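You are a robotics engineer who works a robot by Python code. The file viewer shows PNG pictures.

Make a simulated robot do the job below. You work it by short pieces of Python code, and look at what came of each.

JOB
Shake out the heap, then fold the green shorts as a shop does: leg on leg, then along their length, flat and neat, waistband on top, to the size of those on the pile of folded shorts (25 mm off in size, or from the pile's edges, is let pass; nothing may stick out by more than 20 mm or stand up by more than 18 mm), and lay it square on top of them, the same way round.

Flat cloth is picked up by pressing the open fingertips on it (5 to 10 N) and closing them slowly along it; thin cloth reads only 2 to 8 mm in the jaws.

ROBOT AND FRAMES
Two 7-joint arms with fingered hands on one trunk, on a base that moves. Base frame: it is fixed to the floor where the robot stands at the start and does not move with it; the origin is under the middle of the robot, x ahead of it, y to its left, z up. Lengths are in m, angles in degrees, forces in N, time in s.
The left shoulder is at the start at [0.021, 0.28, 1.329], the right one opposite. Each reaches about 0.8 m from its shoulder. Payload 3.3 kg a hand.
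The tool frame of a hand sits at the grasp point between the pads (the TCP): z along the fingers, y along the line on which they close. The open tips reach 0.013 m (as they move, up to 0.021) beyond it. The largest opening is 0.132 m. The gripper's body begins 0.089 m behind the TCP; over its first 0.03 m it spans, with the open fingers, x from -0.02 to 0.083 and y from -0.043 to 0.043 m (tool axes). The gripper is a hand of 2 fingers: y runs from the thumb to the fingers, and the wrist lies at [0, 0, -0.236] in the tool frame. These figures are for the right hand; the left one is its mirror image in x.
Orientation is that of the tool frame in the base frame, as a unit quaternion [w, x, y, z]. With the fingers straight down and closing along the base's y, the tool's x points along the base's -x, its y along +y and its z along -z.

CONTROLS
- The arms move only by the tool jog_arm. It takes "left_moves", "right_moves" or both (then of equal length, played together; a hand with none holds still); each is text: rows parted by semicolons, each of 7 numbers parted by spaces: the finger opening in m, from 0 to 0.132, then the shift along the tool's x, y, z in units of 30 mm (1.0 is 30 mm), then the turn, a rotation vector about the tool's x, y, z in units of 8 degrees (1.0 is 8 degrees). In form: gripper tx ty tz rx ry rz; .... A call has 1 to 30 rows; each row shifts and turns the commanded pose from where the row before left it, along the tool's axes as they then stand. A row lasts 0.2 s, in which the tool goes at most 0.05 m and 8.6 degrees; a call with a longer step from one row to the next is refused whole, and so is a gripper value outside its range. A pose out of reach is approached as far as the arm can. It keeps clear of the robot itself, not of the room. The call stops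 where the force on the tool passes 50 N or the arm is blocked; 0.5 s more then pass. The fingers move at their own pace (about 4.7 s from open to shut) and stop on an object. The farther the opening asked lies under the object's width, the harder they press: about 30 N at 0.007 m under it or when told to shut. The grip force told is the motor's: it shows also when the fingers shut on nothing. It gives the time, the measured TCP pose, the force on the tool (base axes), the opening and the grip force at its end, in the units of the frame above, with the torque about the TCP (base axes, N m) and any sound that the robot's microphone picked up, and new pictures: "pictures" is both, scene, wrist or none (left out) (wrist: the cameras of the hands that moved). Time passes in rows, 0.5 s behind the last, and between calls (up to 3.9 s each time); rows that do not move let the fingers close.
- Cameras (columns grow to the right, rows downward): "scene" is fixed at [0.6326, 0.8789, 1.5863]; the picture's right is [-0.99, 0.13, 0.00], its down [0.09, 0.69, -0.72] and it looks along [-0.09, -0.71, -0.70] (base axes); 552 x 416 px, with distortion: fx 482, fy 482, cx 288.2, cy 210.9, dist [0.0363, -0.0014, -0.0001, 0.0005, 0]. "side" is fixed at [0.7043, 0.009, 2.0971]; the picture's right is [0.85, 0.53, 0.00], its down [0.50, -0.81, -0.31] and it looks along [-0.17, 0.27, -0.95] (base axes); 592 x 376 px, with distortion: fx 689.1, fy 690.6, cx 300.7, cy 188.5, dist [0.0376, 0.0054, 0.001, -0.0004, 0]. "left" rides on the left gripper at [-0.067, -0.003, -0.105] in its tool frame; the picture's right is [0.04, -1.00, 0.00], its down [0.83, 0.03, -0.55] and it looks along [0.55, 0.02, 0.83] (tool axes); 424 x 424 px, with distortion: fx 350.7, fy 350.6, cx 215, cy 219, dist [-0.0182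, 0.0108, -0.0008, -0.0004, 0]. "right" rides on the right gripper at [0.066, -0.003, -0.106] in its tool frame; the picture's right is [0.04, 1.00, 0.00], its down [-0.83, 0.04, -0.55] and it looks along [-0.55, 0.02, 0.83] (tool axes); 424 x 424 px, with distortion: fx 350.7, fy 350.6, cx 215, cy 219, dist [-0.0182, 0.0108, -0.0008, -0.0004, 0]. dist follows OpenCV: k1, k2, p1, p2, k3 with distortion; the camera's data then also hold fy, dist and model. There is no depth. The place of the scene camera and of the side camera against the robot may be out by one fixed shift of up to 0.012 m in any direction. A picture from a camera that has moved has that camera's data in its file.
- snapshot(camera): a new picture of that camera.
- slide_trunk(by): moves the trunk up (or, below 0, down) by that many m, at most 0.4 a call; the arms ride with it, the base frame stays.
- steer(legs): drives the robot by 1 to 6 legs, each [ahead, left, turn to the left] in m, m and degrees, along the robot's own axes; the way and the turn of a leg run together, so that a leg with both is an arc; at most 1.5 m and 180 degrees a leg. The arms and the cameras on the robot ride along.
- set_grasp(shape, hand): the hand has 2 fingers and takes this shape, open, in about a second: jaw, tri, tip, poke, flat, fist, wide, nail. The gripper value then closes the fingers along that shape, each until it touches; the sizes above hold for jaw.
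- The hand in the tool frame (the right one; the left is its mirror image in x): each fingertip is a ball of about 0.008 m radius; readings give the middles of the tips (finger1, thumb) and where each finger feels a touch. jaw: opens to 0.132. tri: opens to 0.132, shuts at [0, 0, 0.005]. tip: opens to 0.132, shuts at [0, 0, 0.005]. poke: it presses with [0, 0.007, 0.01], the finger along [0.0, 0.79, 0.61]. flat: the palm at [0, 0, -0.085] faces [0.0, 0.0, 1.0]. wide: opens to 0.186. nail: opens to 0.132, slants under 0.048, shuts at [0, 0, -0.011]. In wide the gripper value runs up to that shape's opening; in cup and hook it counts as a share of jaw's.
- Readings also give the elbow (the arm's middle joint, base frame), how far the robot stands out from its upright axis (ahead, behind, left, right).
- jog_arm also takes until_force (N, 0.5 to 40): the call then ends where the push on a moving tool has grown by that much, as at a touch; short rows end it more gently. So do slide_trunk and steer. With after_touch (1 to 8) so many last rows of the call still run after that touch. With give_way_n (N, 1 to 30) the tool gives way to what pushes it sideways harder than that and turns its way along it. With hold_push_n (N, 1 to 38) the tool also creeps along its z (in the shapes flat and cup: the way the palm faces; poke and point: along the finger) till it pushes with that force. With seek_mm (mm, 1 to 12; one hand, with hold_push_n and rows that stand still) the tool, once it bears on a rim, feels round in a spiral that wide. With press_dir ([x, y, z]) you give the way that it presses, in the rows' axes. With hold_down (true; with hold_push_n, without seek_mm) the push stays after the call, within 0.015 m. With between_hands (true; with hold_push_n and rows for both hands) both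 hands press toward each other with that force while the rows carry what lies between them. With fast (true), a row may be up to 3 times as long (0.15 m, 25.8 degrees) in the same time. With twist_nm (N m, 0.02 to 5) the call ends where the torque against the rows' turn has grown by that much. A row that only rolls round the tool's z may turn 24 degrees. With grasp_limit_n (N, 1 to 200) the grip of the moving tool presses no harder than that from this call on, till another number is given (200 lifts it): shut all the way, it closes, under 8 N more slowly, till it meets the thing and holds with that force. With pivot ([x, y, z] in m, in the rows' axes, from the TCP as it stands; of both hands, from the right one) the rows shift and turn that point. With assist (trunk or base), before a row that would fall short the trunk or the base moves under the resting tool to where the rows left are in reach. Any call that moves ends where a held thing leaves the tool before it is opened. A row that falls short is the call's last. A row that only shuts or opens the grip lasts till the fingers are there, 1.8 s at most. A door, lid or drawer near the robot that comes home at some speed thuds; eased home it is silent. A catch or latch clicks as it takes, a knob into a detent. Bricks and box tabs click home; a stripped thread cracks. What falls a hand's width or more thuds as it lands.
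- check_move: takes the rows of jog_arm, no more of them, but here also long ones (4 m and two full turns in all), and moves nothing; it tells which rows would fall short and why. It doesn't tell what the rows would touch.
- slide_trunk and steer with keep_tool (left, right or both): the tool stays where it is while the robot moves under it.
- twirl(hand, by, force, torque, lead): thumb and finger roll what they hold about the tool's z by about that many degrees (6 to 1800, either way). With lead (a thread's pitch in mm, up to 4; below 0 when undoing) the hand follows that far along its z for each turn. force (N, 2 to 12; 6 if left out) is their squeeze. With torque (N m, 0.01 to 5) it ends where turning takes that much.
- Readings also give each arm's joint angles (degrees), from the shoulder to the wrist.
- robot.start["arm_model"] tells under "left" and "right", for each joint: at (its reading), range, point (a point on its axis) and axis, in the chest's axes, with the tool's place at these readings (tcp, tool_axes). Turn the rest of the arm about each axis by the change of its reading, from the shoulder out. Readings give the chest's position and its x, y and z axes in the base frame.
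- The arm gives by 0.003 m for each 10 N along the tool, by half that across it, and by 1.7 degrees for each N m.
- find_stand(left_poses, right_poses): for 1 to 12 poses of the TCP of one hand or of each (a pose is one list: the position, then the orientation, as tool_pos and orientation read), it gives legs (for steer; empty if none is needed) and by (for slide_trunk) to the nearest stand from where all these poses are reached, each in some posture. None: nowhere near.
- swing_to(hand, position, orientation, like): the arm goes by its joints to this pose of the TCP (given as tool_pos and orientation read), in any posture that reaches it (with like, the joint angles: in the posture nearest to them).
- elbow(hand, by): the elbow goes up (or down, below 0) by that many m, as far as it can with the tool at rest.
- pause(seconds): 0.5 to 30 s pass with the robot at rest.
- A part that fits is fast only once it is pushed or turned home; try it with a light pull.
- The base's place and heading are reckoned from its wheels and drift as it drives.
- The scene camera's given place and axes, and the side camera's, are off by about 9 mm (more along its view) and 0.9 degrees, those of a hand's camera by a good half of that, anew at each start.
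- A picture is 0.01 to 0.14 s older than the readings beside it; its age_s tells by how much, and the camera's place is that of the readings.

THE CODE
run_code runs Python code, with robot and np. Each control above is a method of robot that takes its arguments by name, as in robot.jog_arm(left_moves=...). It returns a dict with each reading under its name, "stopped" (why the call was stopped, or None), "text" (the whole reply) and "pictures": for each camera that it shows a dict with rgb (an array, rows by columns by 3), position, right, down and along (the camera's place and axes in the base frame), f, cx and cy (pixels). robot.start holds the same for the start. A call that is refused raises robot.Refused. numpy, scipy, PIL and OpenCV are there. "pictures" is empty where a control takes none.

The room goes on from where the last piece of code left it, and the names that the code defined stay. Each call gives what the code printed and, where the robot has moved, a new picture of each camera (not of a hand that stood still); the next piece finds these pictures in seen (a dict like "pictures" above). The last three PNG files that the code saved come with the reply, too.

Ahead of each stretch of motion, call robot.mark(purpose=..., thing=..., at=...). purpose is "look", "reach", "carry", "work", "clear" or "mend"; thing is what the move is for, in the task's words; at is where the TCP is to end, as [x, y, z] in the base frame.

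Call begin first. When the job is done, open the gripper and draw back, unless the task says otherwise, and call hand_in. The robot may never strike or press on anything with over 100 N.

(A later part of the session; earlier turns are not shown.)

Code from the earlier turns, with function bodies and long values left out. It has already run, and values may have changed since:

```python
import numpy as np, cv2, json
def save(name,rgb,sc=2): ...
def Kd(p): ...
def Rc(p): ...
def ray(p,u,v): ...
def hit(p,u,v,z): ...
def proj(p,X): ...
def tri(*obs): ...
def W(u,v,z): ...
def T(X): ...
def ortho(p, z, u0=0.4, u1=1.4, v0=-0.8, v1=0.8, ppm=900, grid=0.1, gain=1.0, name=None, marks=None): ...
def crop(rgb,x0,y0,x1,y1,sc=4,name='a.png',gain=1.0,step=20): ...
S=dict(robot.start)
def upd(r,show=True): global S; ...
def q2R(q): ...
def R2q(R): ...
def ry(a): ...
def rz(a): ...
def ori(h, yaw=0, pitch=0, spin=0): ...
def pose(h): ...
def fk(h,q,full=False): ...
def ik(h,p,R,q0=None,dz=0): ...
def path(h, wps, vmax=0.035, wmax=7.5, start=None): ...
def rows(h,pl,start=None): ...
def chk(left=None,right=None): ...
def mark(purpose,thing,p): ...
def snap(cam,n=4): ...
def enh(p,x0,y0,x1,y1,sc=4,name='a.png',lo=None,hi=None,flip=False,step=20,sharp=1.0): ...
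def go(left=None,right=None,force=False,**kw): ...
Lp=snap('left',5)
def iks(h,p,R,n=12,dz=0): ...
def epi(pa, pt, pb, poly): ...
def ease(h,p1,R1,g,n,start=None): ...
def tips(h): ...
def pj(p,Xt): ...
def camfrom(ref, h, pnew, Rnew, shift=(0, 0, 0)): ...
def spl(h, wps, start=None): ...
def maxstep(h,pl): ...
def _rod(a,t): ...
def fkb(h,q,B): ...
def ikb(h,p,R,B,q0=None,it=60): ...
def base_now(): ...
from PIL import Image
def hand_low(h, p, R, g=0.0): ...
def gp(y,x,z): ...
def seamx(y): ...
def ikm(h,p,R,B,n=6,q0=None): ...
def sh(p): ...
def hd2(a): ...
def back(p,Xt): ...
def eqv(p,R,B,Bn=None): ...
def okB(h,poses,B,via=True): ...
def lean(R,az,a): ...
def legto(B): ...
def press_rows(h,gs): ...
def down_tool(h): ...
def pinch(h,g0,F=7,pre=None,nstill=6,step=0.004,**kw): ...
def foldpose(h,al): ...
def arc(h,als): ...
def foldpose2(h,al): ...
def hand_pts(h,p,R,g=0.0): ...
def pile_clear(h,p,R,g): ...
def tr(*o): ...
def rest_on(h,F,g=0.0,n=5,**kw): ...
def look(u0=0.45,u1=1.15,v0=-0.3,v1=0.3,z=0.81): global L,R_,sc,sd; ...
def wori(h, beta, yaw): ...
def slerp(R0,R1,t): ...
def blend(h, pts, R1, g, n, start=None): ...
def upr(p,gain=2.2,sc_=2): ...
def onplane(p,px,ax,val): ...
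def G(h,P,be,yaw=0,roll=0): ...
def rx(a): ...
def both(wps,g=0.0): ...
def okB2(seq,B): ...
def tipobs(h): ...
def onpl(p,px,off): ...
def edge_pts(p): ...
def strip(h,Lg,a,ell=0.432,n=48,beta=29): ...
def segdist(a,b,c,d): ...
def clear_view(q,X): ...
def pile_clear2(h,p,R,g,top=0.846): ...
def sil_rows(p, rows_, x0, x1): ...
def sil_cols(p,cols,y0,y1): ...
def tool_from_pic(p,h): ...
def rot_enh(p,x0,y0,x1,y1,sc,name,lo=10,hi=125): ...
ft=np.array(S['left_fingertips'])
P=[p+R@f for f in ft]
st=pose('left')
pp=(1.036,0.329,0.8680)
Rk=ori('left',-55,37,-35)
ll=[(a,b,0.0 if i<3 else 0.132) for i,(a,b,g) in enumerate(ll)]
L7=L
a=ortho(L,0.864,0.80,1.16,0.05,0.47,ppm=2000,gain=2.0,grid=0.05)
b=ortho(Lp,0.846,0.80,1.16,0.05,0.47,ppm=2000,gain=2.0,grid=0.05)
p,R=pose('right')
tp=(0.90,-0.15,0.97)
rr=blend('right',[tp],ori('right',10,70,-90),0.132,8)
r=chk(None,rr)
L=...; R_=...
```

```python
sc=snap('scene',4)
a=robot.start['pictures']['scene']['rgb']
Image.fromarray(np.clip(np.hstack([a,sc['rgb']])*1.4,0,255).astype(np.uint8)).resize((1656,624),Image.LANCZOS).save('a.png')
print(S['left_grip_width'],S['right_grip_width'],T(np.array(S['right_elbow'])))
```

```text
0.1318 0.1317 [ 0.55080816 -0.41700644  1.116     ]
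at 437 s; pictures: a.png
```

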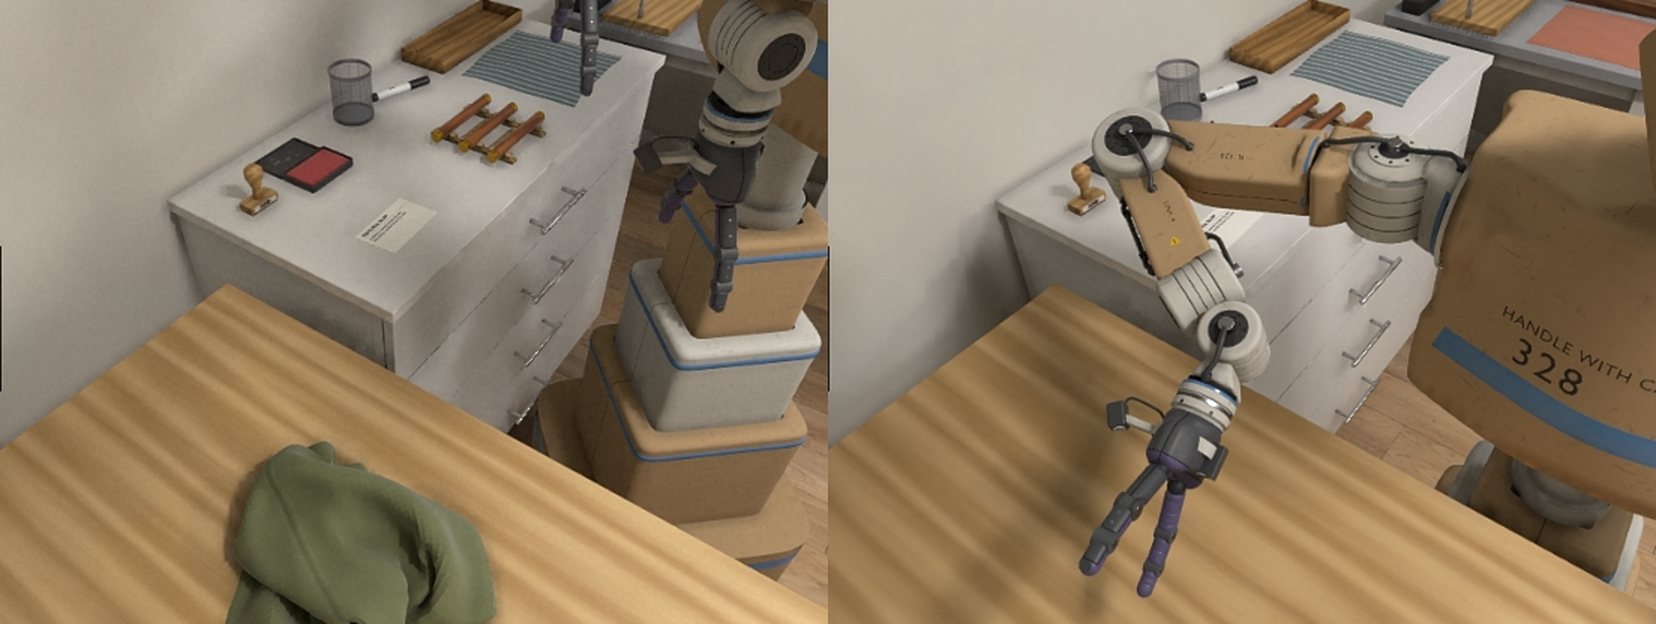

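Request:
hand_in()

```text
Handed in.
```

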